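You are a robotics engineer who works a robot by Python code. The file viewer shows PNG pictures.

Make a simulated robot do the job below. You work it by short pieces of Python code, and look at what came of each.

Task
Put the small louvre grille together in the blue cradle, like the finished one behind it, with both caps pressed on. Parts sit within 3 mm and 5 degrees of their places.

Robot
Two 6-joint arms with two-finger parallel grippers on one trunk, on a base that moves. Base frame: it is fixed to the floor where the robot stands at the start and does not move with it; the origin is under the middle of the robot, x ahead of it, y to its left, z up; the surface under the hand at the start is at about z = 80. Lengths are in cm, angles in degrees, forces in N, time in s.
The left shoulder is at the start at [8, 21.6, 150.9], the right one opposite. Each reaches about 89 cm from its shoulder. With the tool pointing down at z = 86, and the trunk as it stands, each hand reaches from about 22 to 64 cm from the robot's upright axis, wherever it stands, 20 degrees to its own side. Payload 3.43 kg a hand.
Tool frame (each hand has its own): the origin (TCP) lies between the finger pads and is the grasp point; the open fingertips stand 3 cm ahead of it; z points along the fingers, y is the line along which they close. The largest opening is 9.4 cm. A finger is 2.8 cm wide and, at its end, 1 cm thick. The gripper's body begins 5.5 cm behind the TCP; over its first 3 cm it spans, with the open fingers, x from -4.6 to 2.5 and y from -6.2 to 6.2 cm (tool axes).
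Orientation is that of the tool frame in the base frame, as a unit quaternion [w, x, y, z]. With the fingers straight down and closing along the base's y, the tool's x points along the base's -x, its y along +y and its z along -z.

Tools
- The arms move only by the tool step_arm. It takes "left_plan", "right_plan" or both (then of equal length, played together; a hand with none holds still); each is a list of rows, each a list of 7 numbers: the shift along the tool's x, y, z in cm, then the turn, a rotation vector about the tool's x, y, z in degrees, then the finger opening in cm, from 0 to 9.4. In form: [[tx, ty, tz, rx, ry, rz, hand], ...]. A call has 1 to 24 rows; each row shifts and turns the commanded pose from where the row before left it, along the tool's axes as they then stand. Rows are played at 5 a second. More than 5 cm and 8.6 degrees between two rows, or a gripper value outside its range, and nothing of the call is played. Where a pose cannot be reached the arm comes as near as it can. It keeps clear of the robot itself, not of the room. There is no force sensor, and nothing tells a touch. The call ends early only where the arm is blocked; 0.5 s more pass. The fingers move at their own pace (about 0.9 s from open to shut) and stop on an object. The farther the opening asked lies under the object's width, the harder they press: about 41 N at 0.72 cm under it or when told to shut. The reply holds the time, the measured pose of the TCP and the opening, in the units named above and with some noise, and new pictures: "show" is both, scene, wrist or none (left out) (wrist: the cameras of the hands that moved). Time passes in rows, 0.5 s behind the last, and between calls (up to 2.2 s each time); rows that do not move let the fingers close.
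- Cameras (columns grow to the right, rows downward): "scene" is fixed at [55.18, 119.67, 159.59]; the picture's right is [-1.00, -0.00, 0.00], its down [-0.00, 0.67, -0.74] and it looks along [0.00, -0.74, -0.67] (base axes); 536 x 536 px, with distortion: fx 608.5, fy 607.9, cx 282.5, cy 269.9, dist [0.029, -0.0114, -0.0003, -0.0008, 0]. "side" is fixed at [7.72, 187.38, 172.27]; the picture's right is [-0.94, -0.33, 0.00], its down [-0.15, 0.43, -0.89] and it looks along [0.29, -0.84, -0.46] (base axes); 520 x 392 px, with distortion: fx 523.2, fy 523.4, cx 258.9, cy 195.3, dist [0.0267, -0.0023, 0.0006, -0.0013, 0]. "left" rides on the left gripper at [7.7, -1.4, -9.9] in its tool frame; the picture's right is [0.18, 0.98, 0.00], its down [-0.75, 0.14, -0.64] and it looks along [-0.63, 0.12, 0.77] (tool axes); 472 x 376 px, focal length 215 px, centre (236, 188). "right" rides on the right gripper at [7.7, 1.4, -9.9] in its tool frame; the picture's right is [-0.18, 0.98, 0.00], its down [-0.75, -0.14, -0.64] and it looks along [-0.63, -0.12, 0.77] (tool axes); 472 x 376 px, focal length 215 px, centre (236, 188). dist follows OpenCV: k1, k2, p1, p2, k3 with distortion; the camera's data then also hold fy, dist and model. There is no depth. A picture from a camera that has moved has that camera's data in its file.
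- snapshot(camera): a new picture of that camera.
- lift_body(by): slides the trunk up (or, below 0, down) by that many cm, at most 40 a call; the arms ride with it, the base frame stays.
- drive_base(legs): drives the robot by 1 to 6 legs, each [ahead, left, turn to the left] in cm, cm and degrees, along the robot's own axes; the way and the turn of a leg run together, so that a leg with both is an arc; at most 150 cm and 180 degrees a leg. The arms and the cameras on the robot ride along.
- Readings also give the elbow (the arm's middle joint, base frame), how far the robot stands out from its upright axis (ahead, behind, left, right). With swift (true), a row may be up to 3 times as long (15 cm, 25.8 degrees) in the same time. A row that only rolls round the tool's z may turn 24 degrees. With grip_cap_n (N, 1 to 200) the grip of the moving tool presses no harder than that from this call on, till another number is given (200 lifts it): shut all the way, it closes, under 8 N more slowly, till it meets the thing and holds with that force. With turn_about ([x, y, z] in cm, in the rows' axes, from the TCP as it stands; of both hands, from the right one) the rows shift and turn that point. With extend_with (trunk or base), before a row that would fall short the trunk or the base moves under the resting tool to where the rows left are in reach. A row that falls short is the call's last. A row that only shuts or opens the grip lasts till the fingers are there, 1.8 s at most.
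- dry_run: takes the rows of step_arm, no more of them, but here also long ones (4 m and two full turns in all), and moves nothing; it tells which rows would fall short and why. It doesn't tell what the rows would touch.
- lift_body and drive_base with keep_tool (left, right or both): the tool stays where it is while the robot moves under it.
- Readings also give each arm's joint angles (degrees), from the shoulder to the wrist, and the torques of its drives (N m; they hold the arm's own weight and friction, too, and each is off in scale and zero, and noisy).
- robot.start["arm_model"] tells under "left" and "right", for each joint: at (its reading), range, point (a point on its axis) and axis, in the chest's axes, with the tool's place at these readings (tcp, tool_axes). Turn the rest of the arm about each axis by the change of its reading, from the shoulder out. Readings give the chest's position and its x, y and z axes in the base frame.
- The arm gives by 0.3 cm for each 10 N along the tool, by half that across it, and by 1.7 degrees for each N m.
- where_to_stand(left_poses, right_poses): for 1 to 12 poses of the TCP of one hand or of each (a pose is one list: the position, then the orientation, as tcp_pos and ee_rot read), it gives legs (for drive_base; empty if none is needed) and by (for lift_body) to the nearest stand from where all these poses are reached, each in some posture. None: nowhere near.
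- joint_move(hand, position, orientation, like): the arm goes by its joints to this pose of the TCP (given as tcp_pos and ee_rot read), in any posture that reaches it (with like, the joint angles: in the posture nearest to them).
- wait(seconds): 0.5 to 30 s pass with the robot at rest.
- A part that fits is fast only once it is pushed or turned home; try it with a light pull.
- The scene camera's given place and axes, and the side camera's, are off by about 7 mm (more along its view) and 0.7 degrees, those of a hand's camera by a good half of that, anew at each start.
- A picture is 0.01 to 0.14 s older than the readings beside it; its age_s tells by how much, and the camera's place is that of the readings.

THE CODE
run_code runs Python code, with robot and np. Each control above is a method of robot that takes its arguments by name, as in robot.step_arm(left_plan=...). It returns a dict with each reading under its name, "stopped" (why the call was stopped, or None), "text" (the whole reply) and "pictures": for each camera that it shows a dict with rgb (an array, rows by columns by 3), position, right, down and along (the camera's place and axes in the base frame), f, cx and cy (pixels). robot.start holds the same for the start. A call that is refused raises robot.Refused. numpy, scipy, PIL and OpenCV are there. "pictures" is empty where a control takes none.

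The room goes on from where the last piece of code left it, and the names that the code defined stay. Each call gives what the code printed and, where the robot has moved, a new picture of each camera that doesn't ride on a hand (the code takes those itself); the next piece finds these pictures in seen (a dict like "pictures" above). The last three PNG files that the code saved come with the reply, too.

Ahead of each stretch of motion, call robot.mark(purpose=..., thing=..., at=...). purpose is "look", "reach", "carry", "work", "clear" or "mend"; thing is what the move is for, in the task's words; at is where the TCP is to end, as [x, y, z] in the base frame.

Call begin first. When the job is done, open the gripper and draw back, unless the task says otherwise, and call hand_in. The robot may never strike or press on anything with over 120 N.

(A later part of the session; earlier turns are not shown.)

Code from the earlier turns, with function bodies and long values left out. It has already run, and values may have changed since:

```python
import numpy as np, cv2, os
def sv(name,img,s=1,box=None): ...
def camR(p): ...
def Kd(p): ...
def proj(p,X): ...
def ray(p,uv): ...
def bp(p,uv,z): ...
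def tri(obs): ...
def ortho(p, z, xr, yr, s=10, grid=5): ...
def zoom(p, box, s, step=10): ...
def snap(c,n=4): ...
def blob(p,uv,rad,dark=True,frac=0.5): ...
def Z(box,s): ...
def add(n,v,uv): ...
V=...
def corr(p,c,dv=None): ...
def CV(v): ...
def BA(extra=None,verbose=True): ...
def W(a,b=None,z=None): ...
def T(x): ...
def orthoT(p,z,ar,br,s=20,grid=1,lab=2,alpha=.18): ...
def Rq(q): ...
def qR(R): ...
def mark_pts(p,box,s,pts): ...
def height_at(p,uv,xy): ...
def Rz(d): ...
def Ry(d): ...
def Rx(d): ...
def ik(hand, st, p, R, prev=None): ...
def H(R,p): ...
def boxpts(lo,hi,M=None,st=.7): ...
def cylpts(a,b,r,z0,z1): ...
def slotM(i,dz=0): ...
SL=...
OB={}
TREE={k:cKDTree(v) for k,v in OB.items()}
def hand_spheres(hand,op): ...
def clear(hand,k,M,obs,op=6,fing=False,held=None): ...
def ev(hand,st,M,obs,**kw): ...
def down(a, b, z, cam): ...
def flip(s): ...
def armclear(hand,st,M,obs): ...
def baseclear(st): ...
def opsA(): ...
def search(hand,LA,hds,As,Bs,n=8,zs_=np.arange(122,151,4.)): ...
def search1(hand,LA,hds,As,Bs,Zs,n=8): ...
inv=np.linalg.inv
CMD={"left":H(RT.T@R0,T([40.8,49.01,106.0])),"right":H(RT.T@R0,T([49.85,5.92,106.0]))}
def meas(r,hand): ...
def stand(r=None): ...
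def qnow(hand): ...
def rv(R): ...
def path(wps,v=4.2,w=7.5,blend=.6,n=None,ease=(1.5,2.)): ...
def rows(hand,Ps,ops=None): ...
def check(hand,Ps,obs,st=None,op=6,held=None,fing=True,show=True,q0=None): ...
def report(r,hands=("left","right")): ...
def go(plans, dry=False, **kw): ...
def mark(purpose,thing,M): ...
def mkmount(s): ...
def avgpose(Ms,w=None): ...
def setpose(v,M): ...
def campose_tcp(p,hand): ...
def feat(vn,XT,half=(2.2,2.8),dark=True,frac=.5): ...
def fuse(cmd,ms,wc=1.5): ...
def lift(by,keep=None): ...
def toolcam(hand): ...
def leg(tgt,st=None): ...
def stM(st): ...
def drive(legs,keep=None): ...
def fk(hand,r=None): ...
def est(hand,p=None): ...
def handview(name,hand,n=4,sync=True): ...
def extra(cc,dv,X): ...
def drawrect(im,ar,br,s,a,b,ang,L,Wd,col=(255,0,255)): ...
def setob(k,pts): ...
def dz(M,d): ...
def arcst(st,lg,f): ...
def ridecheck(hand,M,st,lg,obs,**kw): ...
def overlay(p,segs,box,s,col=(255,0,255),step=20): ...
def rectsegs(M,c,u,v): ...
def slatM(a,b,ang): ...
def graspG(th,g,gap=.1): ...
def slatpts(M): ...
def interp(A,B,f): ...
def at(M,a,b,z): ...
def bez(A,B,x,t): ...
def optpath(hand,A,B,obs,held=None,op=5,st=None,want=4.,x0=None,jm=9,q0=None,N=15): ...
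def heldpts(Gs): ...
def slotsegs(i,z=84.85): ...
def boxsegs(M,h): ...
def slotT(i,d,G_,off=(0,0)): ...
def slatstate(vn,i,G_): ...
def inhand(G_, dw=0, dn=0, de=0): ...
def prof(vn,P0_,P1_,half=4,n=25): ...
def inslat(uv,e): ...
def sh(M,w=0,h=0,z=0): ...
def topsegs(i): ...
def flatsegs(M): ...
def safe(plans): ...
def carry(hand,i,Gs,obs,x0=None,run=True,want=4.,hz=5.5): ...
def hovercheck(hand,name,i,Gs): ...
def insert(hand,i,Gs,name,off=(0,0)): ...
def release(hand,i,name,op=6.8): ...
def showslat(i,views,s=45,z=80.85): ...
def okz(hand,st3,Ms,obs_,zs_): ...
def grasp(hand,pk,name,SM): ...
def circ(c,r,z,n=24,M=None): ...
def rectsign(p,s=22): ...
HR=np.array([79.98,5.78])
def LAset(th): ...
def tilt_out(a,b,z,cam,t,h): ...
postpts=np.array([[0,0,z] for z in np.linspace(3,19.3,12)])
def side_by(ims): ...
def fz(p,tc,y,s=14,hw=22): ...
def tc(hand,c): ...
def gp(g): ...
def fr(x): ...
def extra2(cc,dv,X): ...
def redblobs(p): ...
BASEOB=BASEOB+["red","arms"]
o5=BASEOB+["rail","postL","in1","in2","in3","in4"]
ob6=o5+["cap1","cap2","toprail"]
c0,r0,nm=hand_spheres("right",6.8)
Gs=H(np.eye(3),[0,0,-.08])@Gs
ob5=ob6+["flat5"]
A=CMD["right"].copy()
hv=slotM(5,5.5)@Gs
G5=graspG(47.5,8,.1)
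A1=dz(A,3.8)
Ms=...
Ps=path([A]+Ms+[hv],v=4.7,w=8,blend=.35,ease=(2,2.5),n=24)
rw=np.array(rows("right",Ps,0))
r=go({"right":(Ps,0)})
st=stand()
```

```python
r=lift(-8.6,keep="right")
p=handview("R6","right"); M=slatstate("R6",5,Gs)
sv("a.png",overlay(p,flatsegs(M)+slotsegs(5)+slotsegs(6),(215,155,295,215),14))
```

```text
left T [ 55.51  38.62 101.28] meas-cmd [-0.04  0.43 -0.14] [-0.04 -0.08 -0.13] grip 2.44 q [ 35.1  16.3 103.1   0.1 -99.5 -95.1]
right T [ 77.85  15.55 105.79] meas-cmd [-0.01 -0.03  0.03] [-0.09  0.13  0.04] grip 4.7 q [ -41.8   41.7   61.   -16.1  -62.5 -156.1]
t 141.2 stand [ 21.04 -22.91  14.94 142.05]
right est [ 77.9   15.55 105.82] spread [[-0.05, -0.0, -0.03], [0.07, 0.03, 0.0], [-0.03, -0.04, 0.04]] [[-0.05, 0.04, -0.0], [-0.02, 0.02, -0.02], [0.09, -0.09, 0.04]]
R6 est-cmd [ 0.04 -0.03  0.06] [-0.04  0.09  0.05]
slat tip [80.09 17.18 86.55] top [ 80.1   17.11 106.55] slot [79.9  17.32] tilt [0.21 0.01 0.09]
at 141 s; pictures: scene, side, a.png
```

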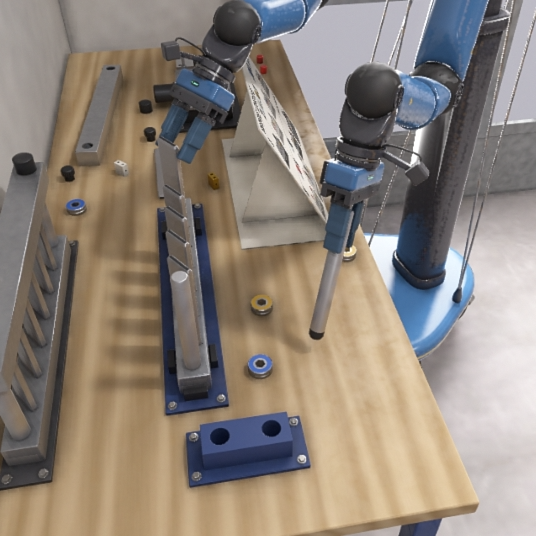

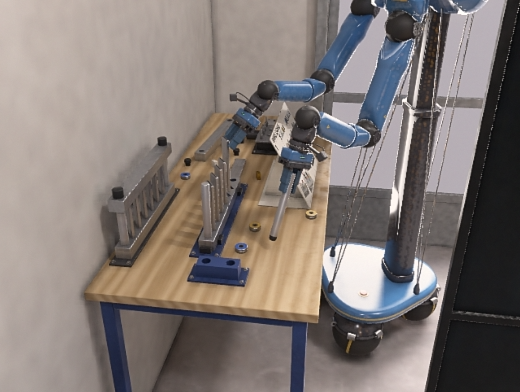

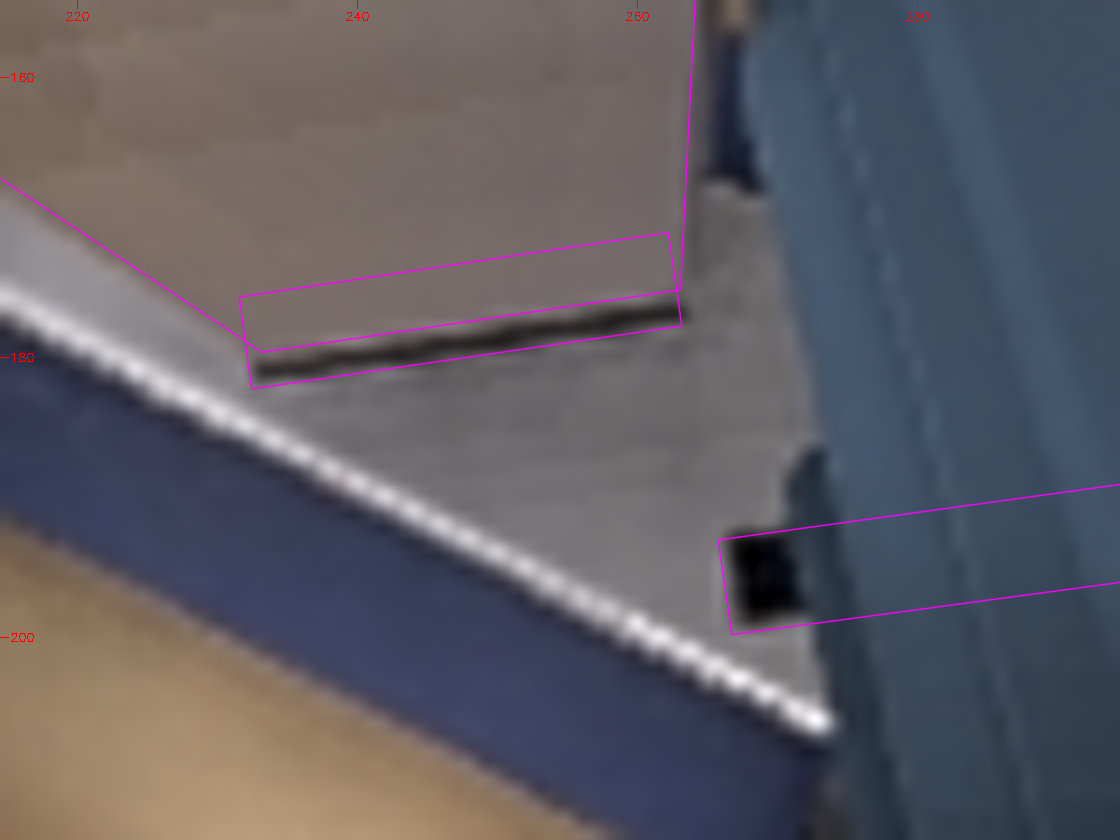

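```python
ok=insert("right",5,Gs,"R7",off=(.12,-.01)); print(ok)
M=V["R7"]["tcp"]@inv(Gs)
sv("a.png",overlay(CV("R7"),flatsegs(M)+slotsegs(5)+slotsegs(6),(172,95,312,225),8))
```

```text
right T [ 77.69  15.78 102.93] meas-cmd [-0.13  0.03 -0.15] [-0.01 -0.14  0.04] grip 4.7 q [ -42.1   41.5   56.1  -17.3  -57.9 -154.2]
t 143.1 stand [ 21.05 -22.92  14.94 142.05]
[-0.2, 27.1, 0.02, 6.0, -0.19, 0.92, 0.14]
right est [ 77.68  15.78 102.95] spread [[0.0, 0.0, -0.02], [0.0, 0.07, 0.05], [-0.01, -0.11, -0.05]] [[-0.04, -0.05, -0.01], [0.05, 0.08, -0.04], [-0.01, -0.04, 0.08]]
right T [ 77.74  15.95 100.26] meas-cmd [-0.08  0.2   0.3 ] [ 0.22 -0.2   0.1 ] grip 4.7 q [ -42.1   41.8   50.6  -18.5  -52.9 -152.1]
t 144.5 stand [ 20.93 -22.83  14.94 142.01]
[-0.1, 20.97, -0.11, 3.6, 0.27, -0.02, -0.02]
right est [ 77.75  15.87 100.27] spread [[-0.01, 0.08, -0.01], [0.09, -0.04, 0.07], [-0.12, -0.06, -0.09]] [[0.1, 0.03, 0.04], [-0.11, -0.04, -0.01], [0.0, 0.02, -0.03]]
R7 est-cmd [-0.07  0.12  0.31] [ 0.11 -0.22  0.06]
slat tip [80.02 17.47 81.  ] top [ 79.95  17.43 101.  ] slot [79.9  17.32] tilt [ 0.11 -0.22  0.06]
True
at 144 s; pictures: scene, side, a.png
```

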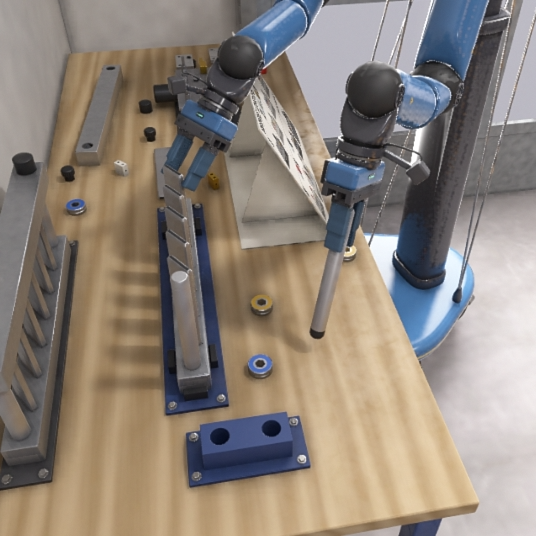

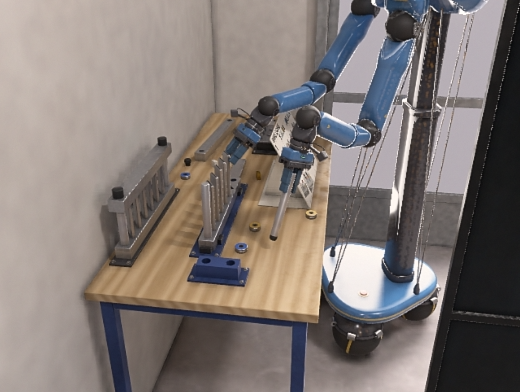

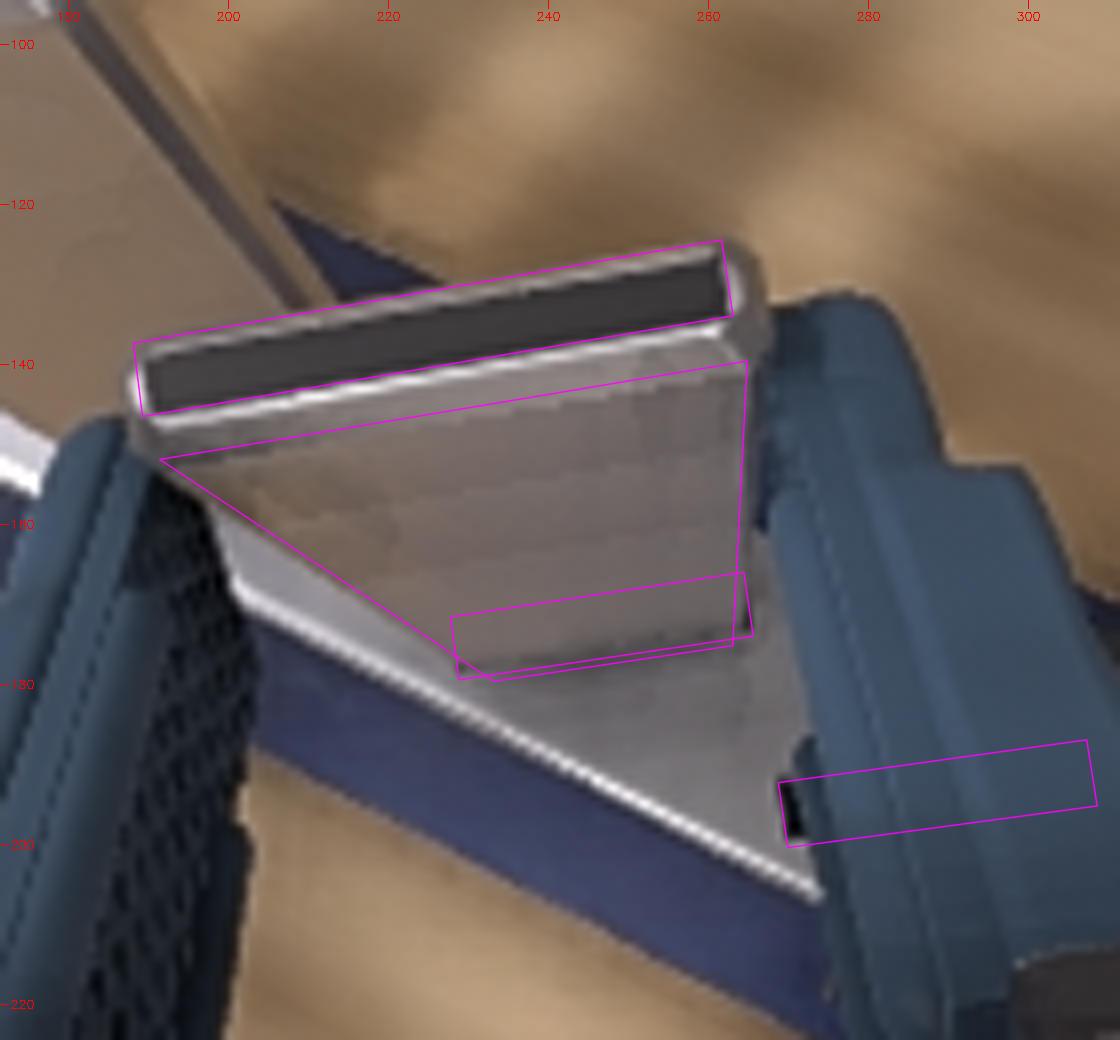

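```python
A=CMD["right"].copy(); check("right",path([A,sh(A,0,-.5,2),sh(A,0,-2.0,4.6)],v=2.2,blend=.4,ease=(1,1.5)),o5,op=6.8,fing=False,show=False)
release("right",5,"R8")
V["S42"]=dict(snap("scene",4),cam="scene")
sv("b.png",overlay(CV("S42"),sum([topsegs(j) for j in range(1,6)],[]),(145,155,215,295),8))
```

```text
right rows 4 clear (2.2, 'sign', 'box', 0) joint margin 17 maxD 64.3 max dq 6
right T [ 76.02  14.73 104.41] meas-cmd [-0.17  0.13 -0.15] [0.06 0.03 0.05] grip 6.82 q [ -42.8   37.9   65.6  -16.8  -63.8 -155.3]
t 147.1 stand [ 20.95 -22.79  14.94 141.92]
right est [ 76.04  14.73 104.47] spread [[-0.02, 0.0, -0.06], [0.05, 0.07, 0.11], [-0.04, -0.1, -0.06]] [[0.0, -0.0, 0.0], [0.0, 0.04, 0.01], [-0.0, -0.06, -0.02]]
R8 est-cmd [-0.15  0.12 -0.08] [0.06 0.03 0.05]
at 147 s; pictures: scene, side, a.png, b.png
```

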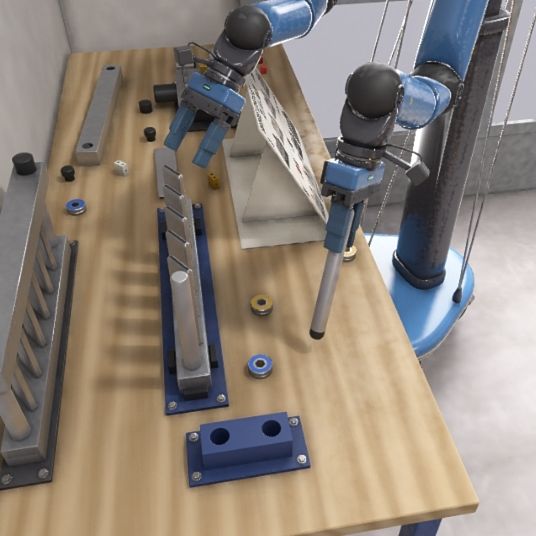

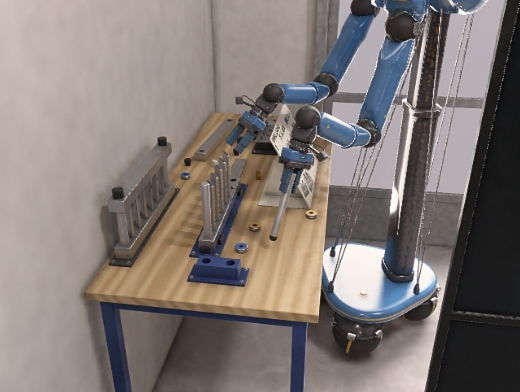

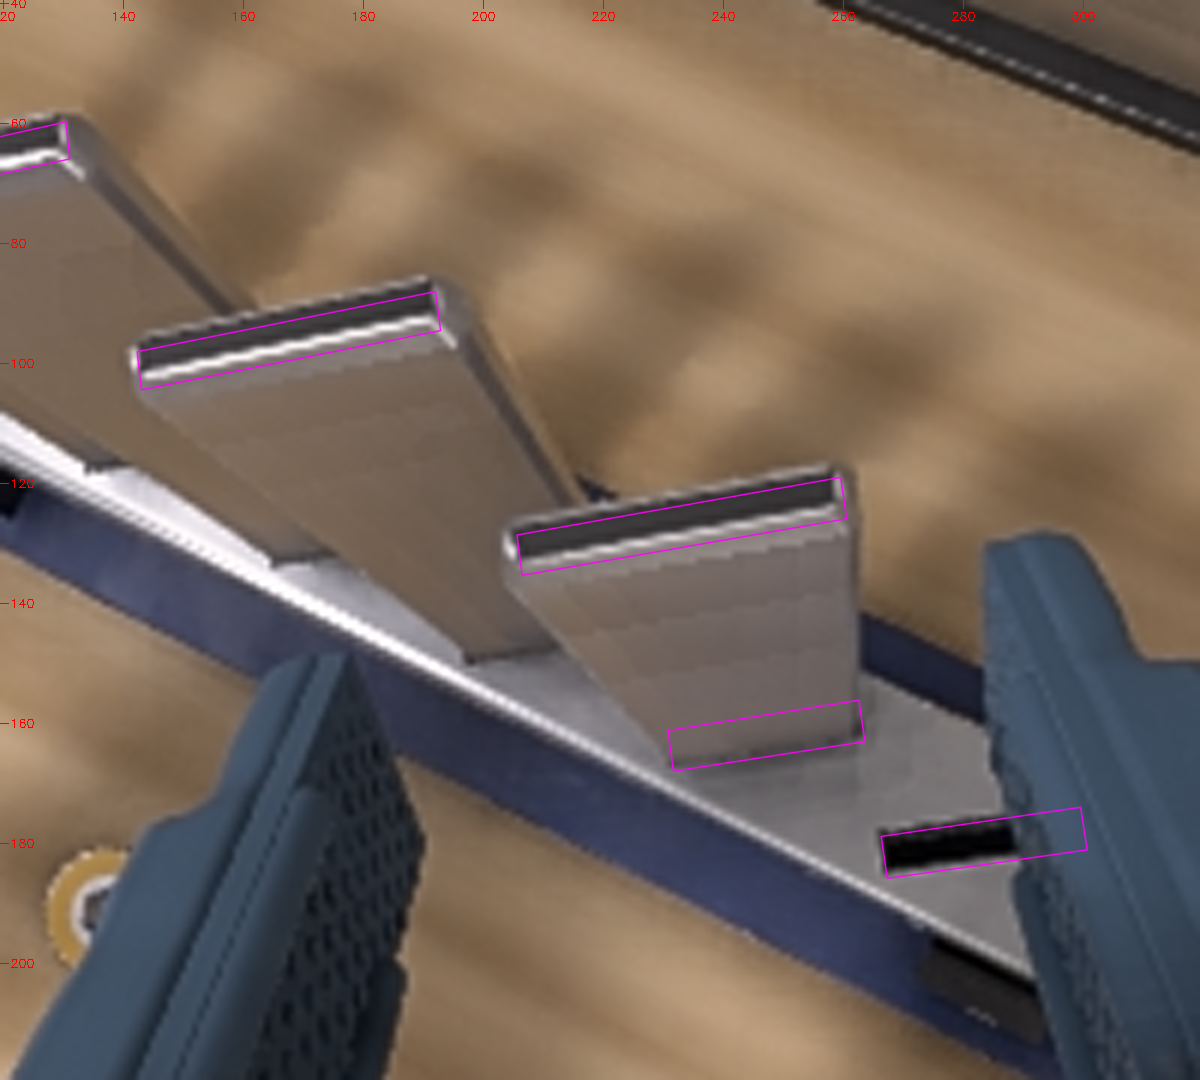

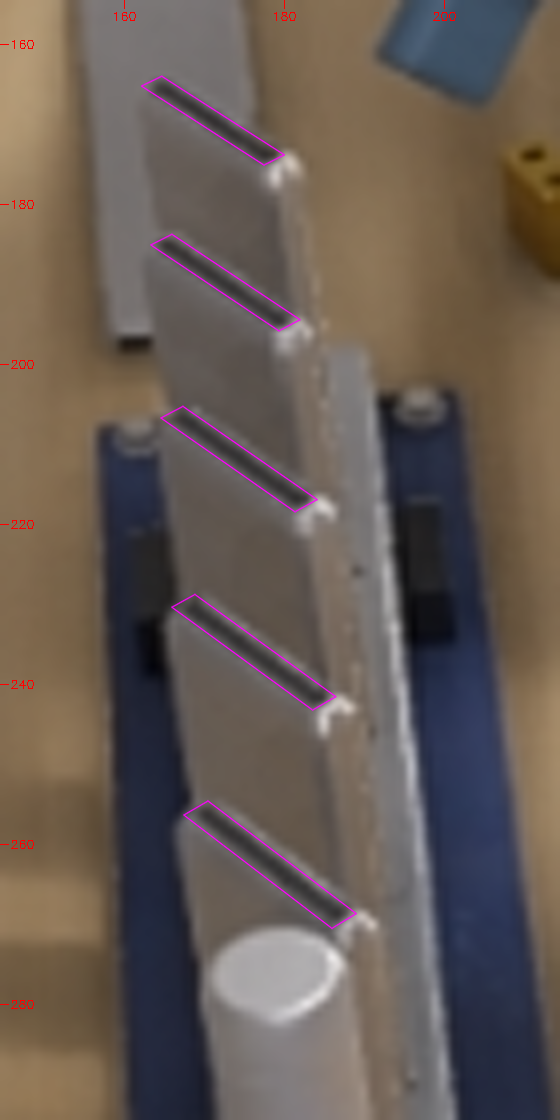

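```python
o6=BASEOB+["rail","postL","in1","in2","in3","in4","in5","cap1","cap2","toprail"]
G5=graspG(47,8.0,.1); p5=flip(5)@G5; h5=dz(p5,3.0)
Ms=optpath("right",CMD["right"],h5,o6+["flat5"],op=6.6,q0=qnow("right"),want=4.5,x0=[2,-8,8,2,-8,12]+[0]*6,N=19)
Ps=path(Ms,v=3.8,w=7.5,blend=.3,ease=(1.5,2.5))
check("right",Ps,o6+["flat5"],op=6.6)
go({"right":(Ps+path([h5,p5],n=3),6.6)},dry=True)
```

```text
opt [  2.4  -2.6  11.5  12.2  -0.1   5.3   2.5  -6.1  -0.9  -2.8 -14.7  -3.6] 60.5
0 [ 76.3  14.  104.7] [ -42.   38.   67.  -15.  -66. -155.] (3.1, 'in5', 'fing')
1 [ 76.9  12.1 105.2] [ -40.   38.   70.  -11.  -71. -153.] (3.7, 'in5', 'fing')
2 [ 77.7  10.1 105.6] [ -37.   38.   72.   -7.  -76. -151.] (4.3, 'in5', 'fing')
3 [ 78.6   8.1 105.8] [ -34.   38.   73.   -3.  -80. -149.] (4.7, 'in5', 'fing')
4 [ 79.4   6.1 105.7] [ -31.   39.   73.    1.  -84. -146.] (5.6, 'in5', 'fing')
5 [ 80.4   4.2 105.5] [ -28.   39.   72.    5.  -87. -143.] (6.2, 'sign', 'fore')
6 [ 81.3   2.4 105.1] [ -25.   40.   70.    9.  -90. -139.] (5.7, 'sign', 'fore')
7 [ 82.2   0.5 104.5] [ -22.   41.   68.   12.  -91. -136.] (5.4, 'sign', 'fore')
8 [ 83.1  -1.3 103.7] [ -20.   42.   65.   16.  -93. -133.] (5.1, 'sign', 'fore')
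9 [ 83.9  -3.1 102.8] [ -17.   42.   62.   19.  -93. -130.] (4.8, 'sign', 'fore')
10 [ 84.7  -4.9 101.7] [ -14.   43.   58.   22.  -93. -127.] (4.6, 'sign', 'fore')
11 [ 85.3  -6.8 100.5] [ -11.   43.   54.   25.  -93. -124.] (4.5, 'sign', 'fore')
12 [85.8 -8.6 99.1] [  -9.   44.   51.   28.  -92. -121.] (4.4, 'sign', 'fore')
13 [ 86.2 -10.4  97.6] [  -6.   44.   47.   31.  -90. -119.] (4.5, 'sign', 'fore')
14 [ 86.4 -12.2  96. ] [  -3.   43.   45.   34.  -89. -116.] (4.4, 'sign', 'fore')
15 [ 86.3 -14.1  94.4] [  -1.   42.   43.   37.  -87. -113.] (4.4, 'sign', 'fore')
16 [ 86.  -15.9  92.7] [   2.   40.   43.   39.  -86. -110.] (4.5, 'sign', 'fore')
17 [ 85.5 -17.8  90.9] [   4.   37.   44.   42.  -84. -107.] (4.9, 'sign', 'fore')
18 [ 84.6 -19.6  89.2] [   6.   33.   47.   44.  -83. -103.] (3.9, 'small', 'fing')
19 [ 83.6 -21.4  87.5] [   9.   29.   50.   46.  -81. -100.] (3.7, 'flat5', 'fing')
20 [ 82.8 -22.5  86.5] [ 10.  26.  52.  48. -80. -98.] (2.5, 'feeder', 'cam')
21 [ 82.5 -22.8  86.2] [ 11.  25.  53.  48. -79. -97.] (1.8, 'feeder', 'cam')
right rows 22 clear (1.8, 'feeder', 'cam', 21) joint margin 17 maxD 66.0 max dq 5
Traceback (most recent call last):
  File "code111", line 6, in <module>
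    go({"right":(Ps+path([h5,p5],n=3),6.6)},dry=True)
    ~~^^^^^^^^^^^^^^^^^^^^^^^^^^^^^^^^^^^^^^^^^^^^^^^
  File "code20", line 59, in go
    if dry: print(robot.dry_run(**a)["text"]); return
                  ~~~~~~~~~~~~~^^^^^
Refused: the rows must be a list of 1 to 24 entries
at 147 s; pictures: none, as the robot has not moved
```

```python
Ps=path(Ms,v=3.8,w=8.0,blend=.3,ease=(1.5,2.5)); print(len(Ps))
safe({"right":(Ps+path([h5,p5],n=3),6.6)})
mark("reach","slat",p5); r=go({"right":(Ps,6.6)}); print(r["right_joint torques"])
p=handview("R9","right")
sv("a.png",overlay(p,flatsegs(flip(5))+circ((85.6,-29.5),1.4,83)+circ((85.6,-29.5),1,80),(60,0,380,260),4))
V["S43"]=dict(snap("scene",4),cam="scene"); sv("b.png",zoom(CV("S43"),(110,40,250,180),7,10))
```

```text
21
right T [ 82.17 -22.95  86.01] meas-cmd [-0.34 -0.11 -0.16] [-0.43  0.02 -0.05] grip 6.62 q [ 10.6  24.1  53.8  47.7 -79.4 -96.7]
t 151.7 stand [ 20.94 -22.8   14.94 141.92]
[0.79, 19.66, 0.0, 4.27, 0.68, -0.07, -0.06]
right est [ 82.27 -22.96  86.06] spread [[-0.1, 0.01, -0.05], [0.12, 0.03, 0.07], [-0.03, -0.05, -0.02]] [[-0.08, 0.01, 0.12], [0.02, 0.01, -0.09], [0.08, -0.02, -0.04]]
R9 est-cmd [-0.24 -0.12 -0.11] [-0.35  0.01 -0.16]
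at 152 s; pictures: scene, side, a.png, b.png
```

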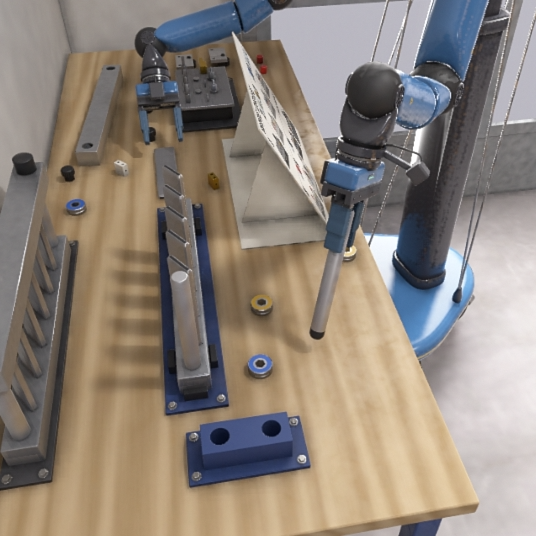

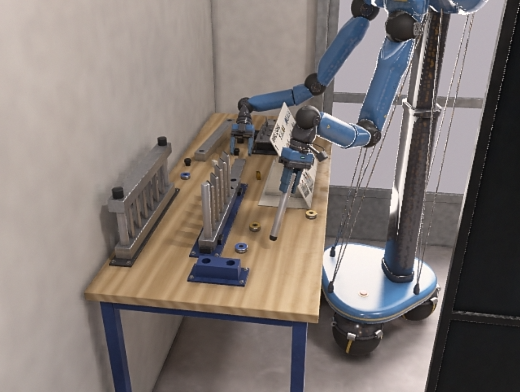

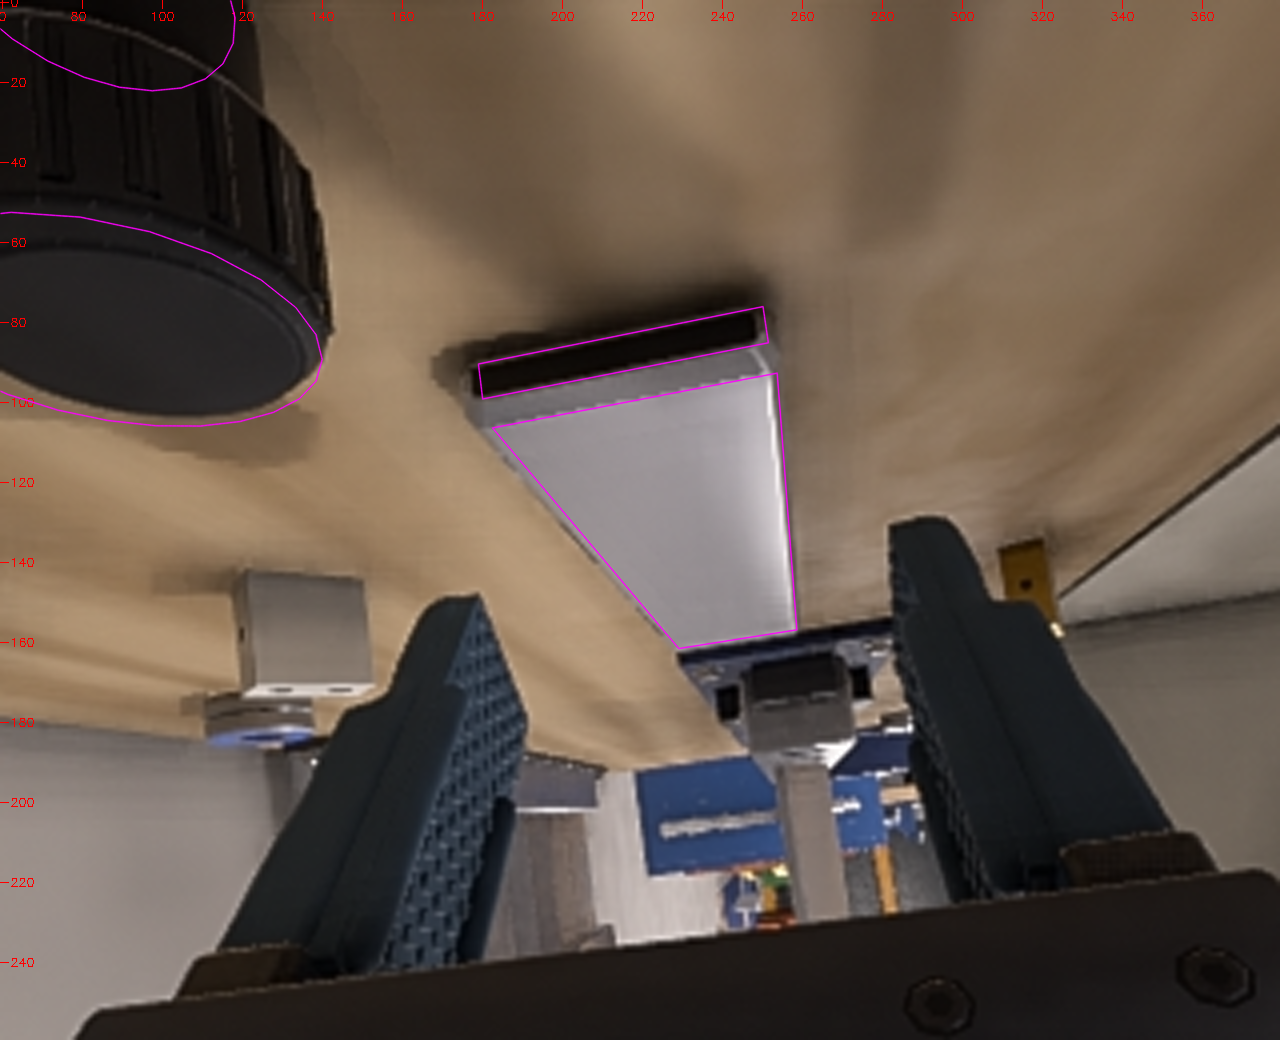

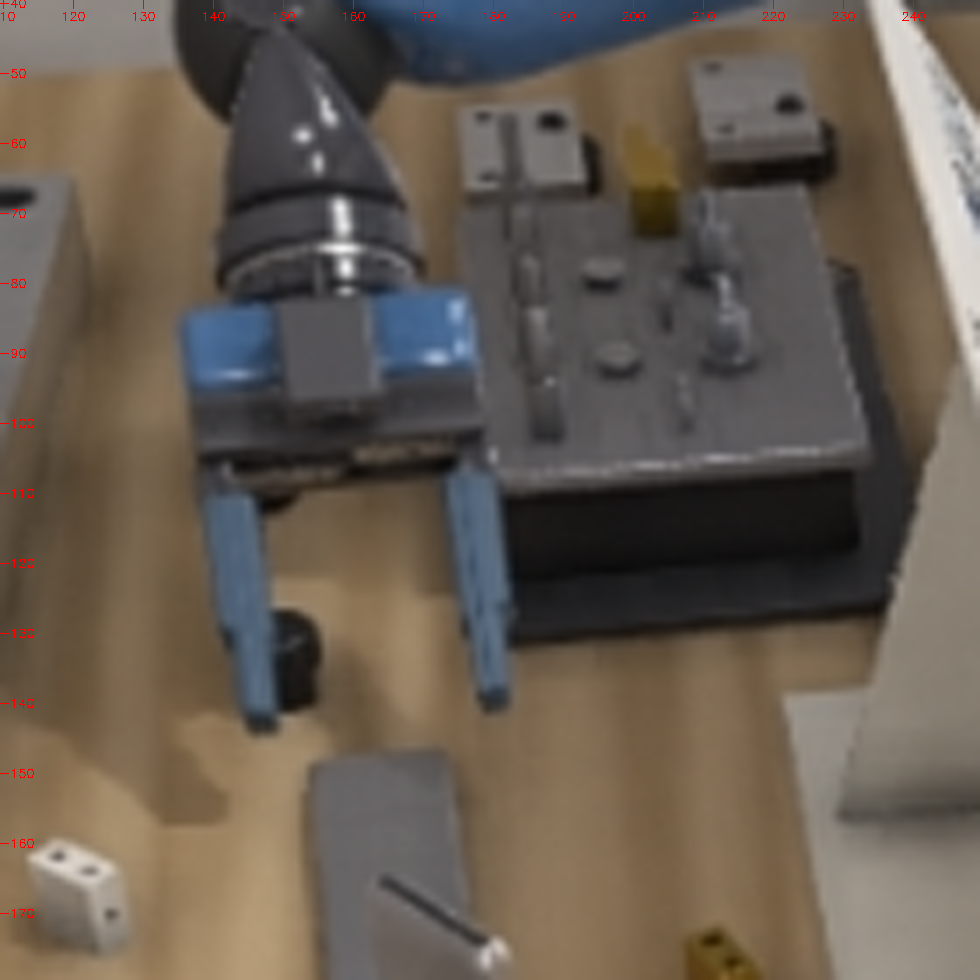

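```python
SL[5]=(82.37,-13.6,-88.7); p5=flip(5)@G5
print(ev("right",stand(),p5,o6,op=6.6))
Gs=grasp("right",p5,"R10",flip(5))
```

```text
{'q': array([  11.,   28.,   41.,   49.,  -74., -103.]), 'D': np.float64(66.3), 'marg': 39, 'cl': (1.3, 'feeder', 'cam'), 'el': array([ 55., -40., 112.])}
right T [ 82.69 -22.91  83.24] meas-cmd [ 0.11 -0.07  0.07] [ 0.37  0.02 -0.01] grip 4.69 q [  10.7   28.3   41.1   49.7  -74.1 -103.6]
t 153.5 stand [ 20.94 -22.81  14.94 141.92]
[0.61, 18.77, -0.06, 4.18, 0.61, -0.07, -0.01]
right est [ 82.69 -22.89  83.29] spread [[-0.0, -0.02, -0.05], [0.07, 0.05, 0.1], [-0.09, -0.05, -0.06]] [[0.07, 0.02, 0.0], [-0.05, -0.01, -0.03], [-0.04, -0.02, 0.04]]
R10 est-cmd [ 0.11 -0.06  0.13] [ 0.3   0.   -0.02]
corner [ 82.66 -21.64  80.23]
[[-0.678  0.     0.735 -9.298]
 [ 0.     1.    -0.    -0.109]
 [-0.735 -0.    -0.678  2.845]
 [ 0.     0.     0.     1.   ]]
at 154 s; pictures: scene, side, a.png
```

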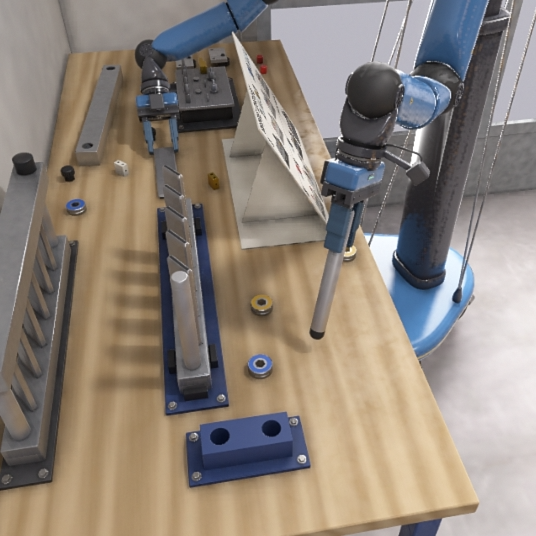

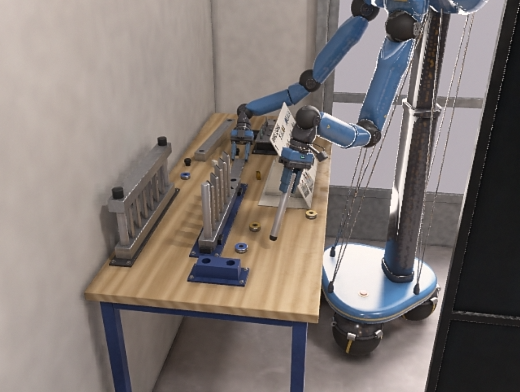

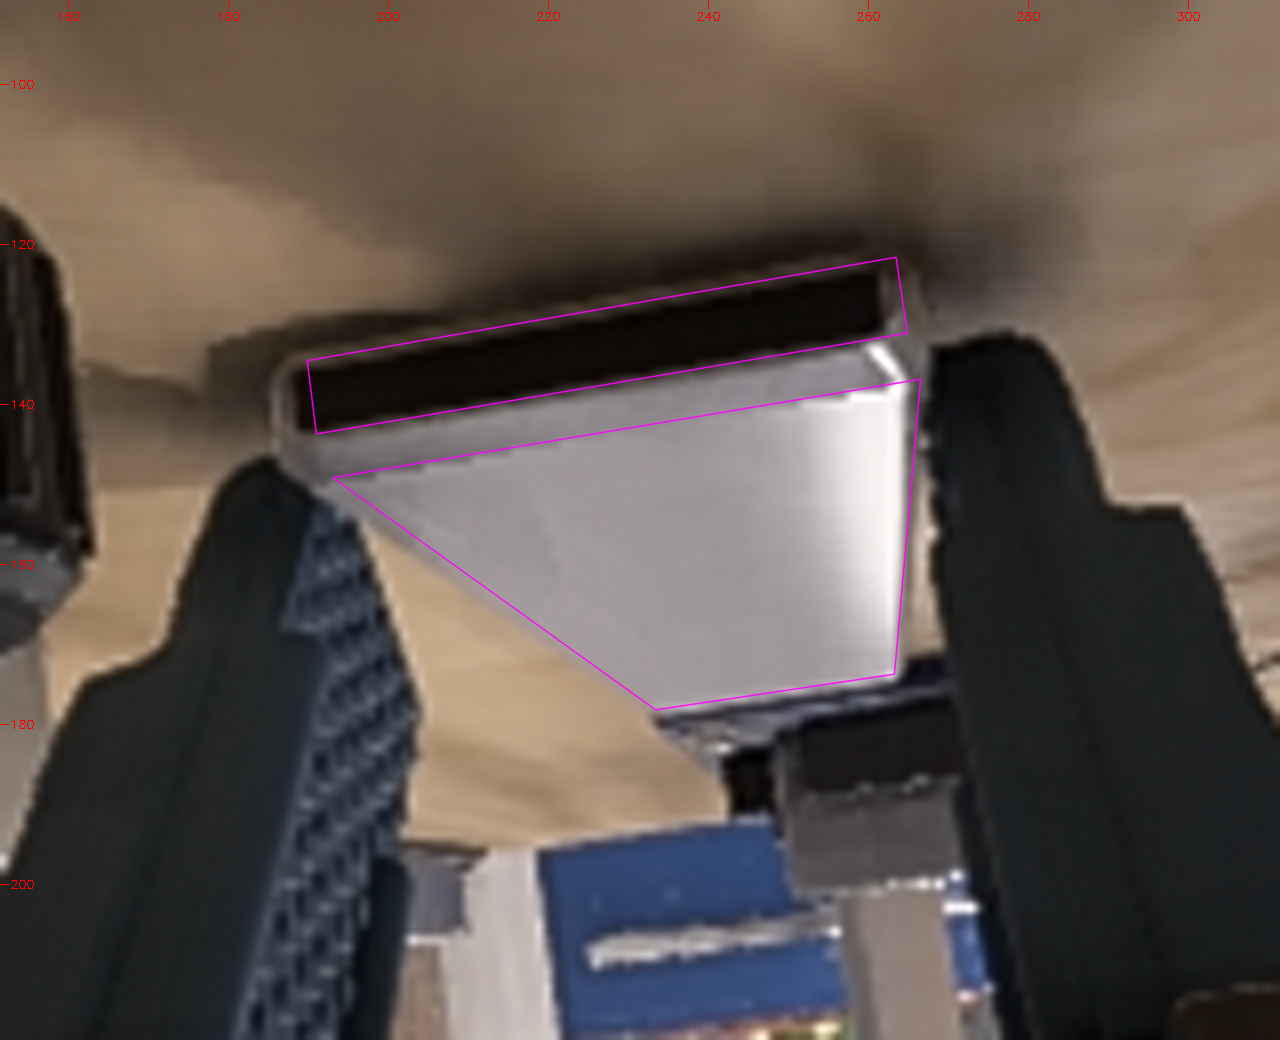

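```python
Gs[1,3]=-0.01; Gs[2,3]-=.02
A=CMD["right"].copy(); hv=slotT(6,5.5,Gs,(.08,0))
A1=dz(A,2.5)
Ms=optpath("right",A1,dz(hv,1.2),o6,held=heldpts(Gs),op=4.7,x0=[10,-4,8,3,-4,10]+[0]*6,want=4.5,q0=qnow("right"),N=19)
Ps=path([A]+Ms+[hv],v=3.5,w=7.8,blend=.35,ease=(2,2.5))
check("right",Ps,o6,op=4.7,held=slatpts(inv(Gs)),show=True)
go({"right":(Ps[:24],0)},dry=True)
```

```text
opt [  5.7 -10.8  23.7  -0.9  -1.2  13.2  -7.2  -1.1  -0.1   5.8  -2.7   1.1] 65.9
0 [ 82.7 -22.9  84.2] [  11.   27.   44.   49.  -76. -102.] (1.5, 'feeder', 'cam')
1 [ 82.8 -22.9  86.7] [ 11.  26.  53.  48. -80. -98.] (2.6, 'feeder', 'cam')
2 [ 83.2 -22.7  90. ] [ 10.  25.  60.  45. -86. -97.] (4.7, 'feeder', 'cam')
3 [ 83.5 -22.4  93.3] [  9.  26.  66.  43. -91. -97.] (7.1, 'sign', 'fore')
4 [ 83.7 -21.7  96.6] [  8.  27.  72.  41. -96. -98.] (6.6, 'sign', 'fore')
5 [ 83.8 -20.8  99.8] [   6.   28.   77.   39. -100. -100.] (6.1, 'sign', 'fore')
6 [ 83.7 -19.6 102.6] [   4.   29.   81.   37. -103. -103.] (5.7, 'sign', 'fore')
7 [ 83.5 -18.1 105. ] [   1.   29.   85.   34. -105. -105.] (5.2, 'sign', 'fore')
8 [ 83.2 -16.4 106.9] [  -2.   30.   89.   31. -106. -109.] (4.7, 'sign', 'fore')
9 [ 82.8 -14.6 108.4] [  -5.   30.   91.   28. -106. -112.] (4.2, 'sign', 'fore')
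10 [ 82.3 -12.6 109.5] [  -8.   31.   94.   25. -105. -116.] (4.0, 'sign', 'fore')
11 [ 81.8 -10.4 110.3] [ -11.   31.   95.   21. -104. -121.] (4.1, 'sign', 'fore')
12 [ 81.3  -8.2 110.8] [ -15.   31.   96.   17. -102. -125.] (4.5, 'sign', 'fore')
13 [ 80.7  -6.  110.9] [ -18.   30.   96.   13.  -99. -129.] (5.0, 'sign', 'fore')
14 [ 80.1  -3.7 110.9] [ -21.   30.   96.    9.  -96. -134.] (5.6, 'sign', 'fore')
15 [ 79.6  -1.4 110.6] [ -25.   30.   95.    5.  -93. -138.] (6.2, 'sign', 'fore')
16 [ 79.1   0.8 110.1] [ -28.   30.   93.    2.  -89. -143.] (6.4, 'rail', 'held')
17 [ 78.6   3.  109.5] [ -31.   31.   91.   -2.  -85. -147.] (5.4, 'rail', 'held')
18 [ 78.2   5.1 108.8] [ -33.   31.   88.   -5.  -81. -152.] (4.4, 'rail', 'held')
19 [ 77.9   7.1 108. ] [ -36.   32.   84.   -9.  -76. -156.] (3.6, 'rail', 'held')
20 [ 77.7   8.9 107.1] [ -38.   33.   80.  -12.  -73. -160.] (2.9, 'rail', 'held')
21 [ 77.7   9.6 106.1] [ -38.   33.   78.  -13.  -70. -161.] (2.0, 'rail', 'held')
22 [ 77.7   9.7 105.6] [ -39.   33.   77.  -13.  -69. -161.] (1.5, 'rail', 'held')
right rows 23 clear (1.5, 'feeder', 'cam', 0) joint margin 9 maxD 65.8 max dq 8
every row is in reach
at 154 s; pictures: scene, side
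```

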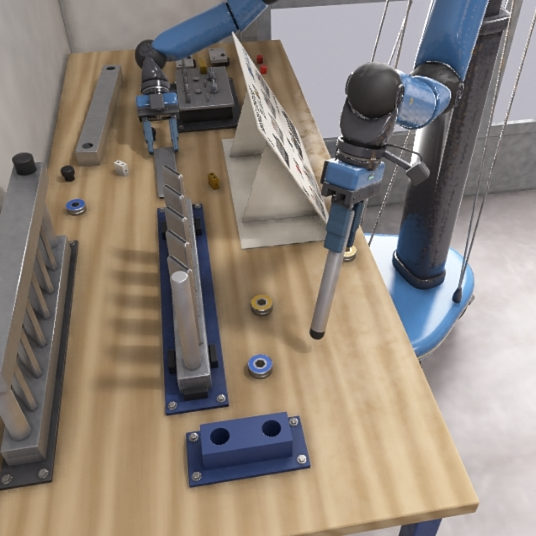

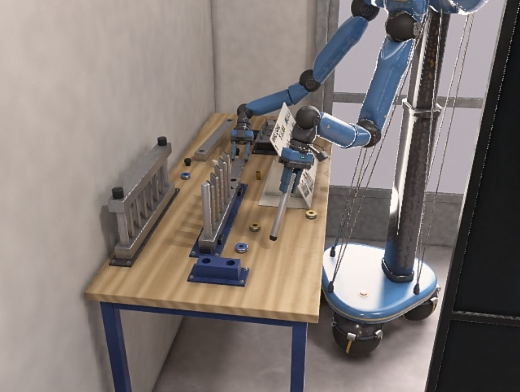

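```python
mark("carry","slat",slotM(6,0)@Gs)
r=go({"right":(Ps,0)}); print(r["right_joint torques"])
p=handview("R11","right"); M=slatstate("R11",6,Gs)
sv("a.png",overlay(p,flatsegs(M)+slotsegs(6)+circ(HR,1.25,84.85),(172,95,332,235),8))
sv("b.png",overlay(p,flatsegs(M)+slotsegs(6),(220,160,280,195),18))
```

```text
right T [ 77.55   9.87 105.54] meas-cmd [-0.11  0.17 -0.06] [ 0.29  0.25 -0.07] grip 4.69 q [ -38.7   32.9   76.6  -13.2  -68.8 -160.9]
t 158.4 stand [ 20.98 -22.8   14.94 141.92]
[0.57, 23.7, -0.04, 5.8, -0.23, 0.94, 0.0]
right est [ 77.6    9.91 105.63] spread [[-0.05, -0.04, -0.09], [0.06, 0.04, 0.15], [-0.02, -0.01, -0.08]] [[0.03, -0.01, 0.06], [-0.07, 0.03, -0.02], [0.06, -0.03, -0.06]]
R11 est-cmd [-0.07  0.21  0.03] [ 0.25  0.26 -0.13]
slat tip [79.83 11.61 86.33] top [ 79.92  11.52 106.33] slot [79.9  11.32] tilt [ 0.25  0.26 -0.13]
at 158 s; pictures: scene, side, a.png, b.png
```

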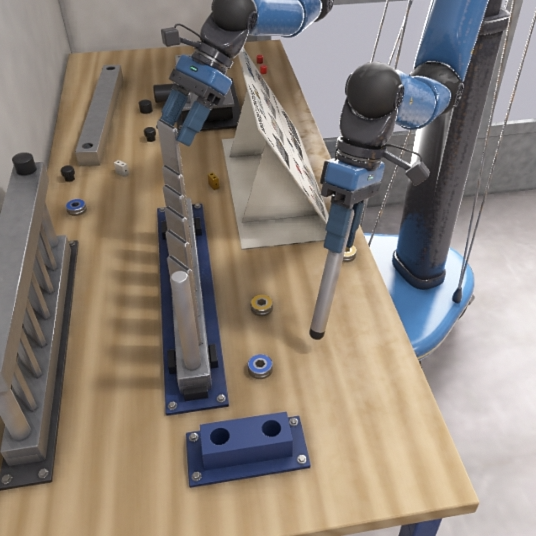

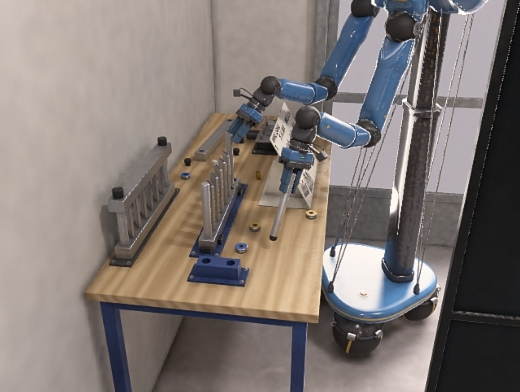

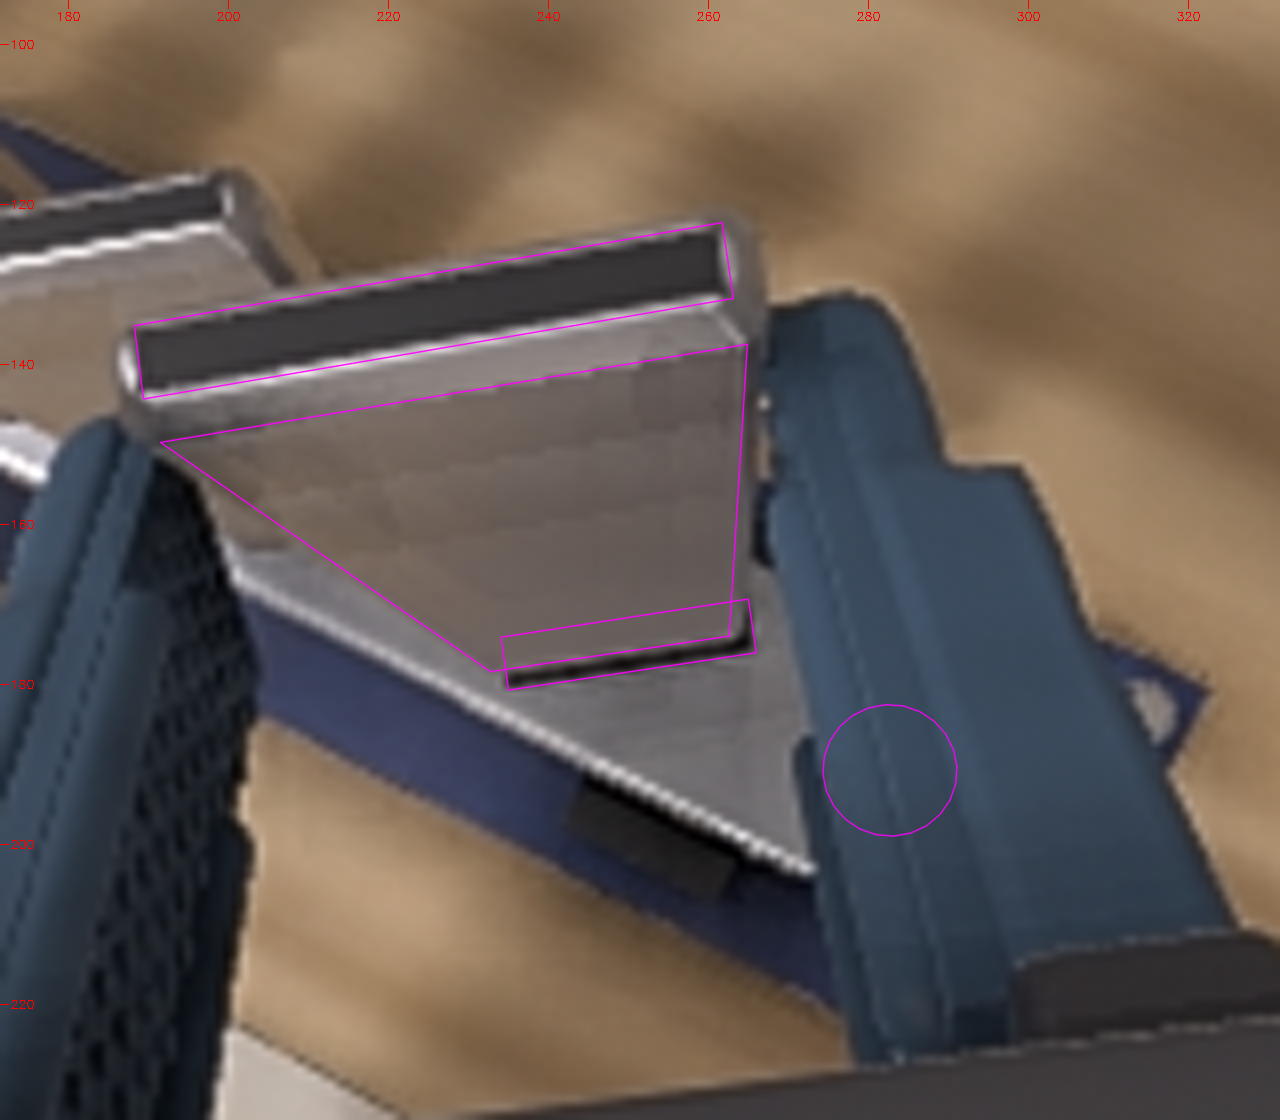

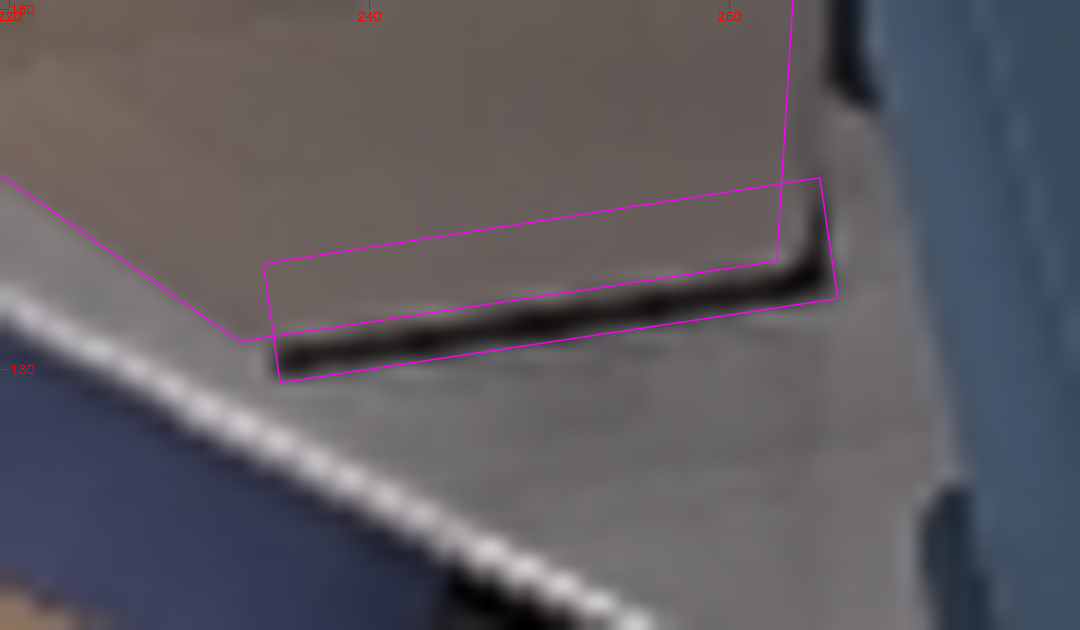

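```python
ok=insert("right",6,Gs,"R12",off=(.03,.05)); print(ok)
M=V["R12"]["tcp"]@inv(Gs)
sv("a.png",overlay(CV("R12"),flatsegs(M)+slotsegs(6),(172,95,312,225),8))
```

```text
right T [ 77.73   9.78 103.04] meas-cmd [ 0.11  0.03 -0.06] [-0.    0.1   0.46] grip 4.69 q [ -38.5   31.7   73.9  -13.3  -64.9 -160.9]
t 159.5 stand [ 20.95 -22.76  14.95 141.92]
[0.74, 21.86, -0.1, 5.19, -0.67, 0.62, -0.13]
right est [ 77.69   9.77 103.06] spread [[0.03, 0.01, -0.02], [0.06, 0.02, 0.1], [-0.13, -0.05, -0.11]] [[-0.0, 0.06, 0.03], [0.0, -0.03, -0.03], [-0.0, -0.05, 0.0]]
right T [ 77.61   9.82 100.17] meas-cmd [-0.    0.07  0.19] [ 0.02 -0.    0.45] grip 4.69 q [ -38.5   31.2   69.4  -13.9  -60.1 -159.6]
t 160.5 stand [ 20.93 -22.79  14.94 141.93]
[0.92, 20.09, 0.0, 4.42, -0.49, 0.46, -0.1]
right est [ 77.61   9.79 100.18] spread [[-0.0, 0.03, -0.01], [0.03, 0.02, 0.13], [-0.04, -0.06, -0.17]] [[0.0, -0.01, 0.06], [0.04, 0.0, -0.09], [-0.06, 0.01, 0.05]]
R12 est-cmd [-0.    0.04  0.2 ] [0.02 0.01 0.39]
slat tip [79.92 11.43 80.88] top [ 79.92  11.42 100.88] slot [79.9  11.32] tilt [0.02 0.01 0.39]
True
at 161 s; pictures: scene, side, a.png
```

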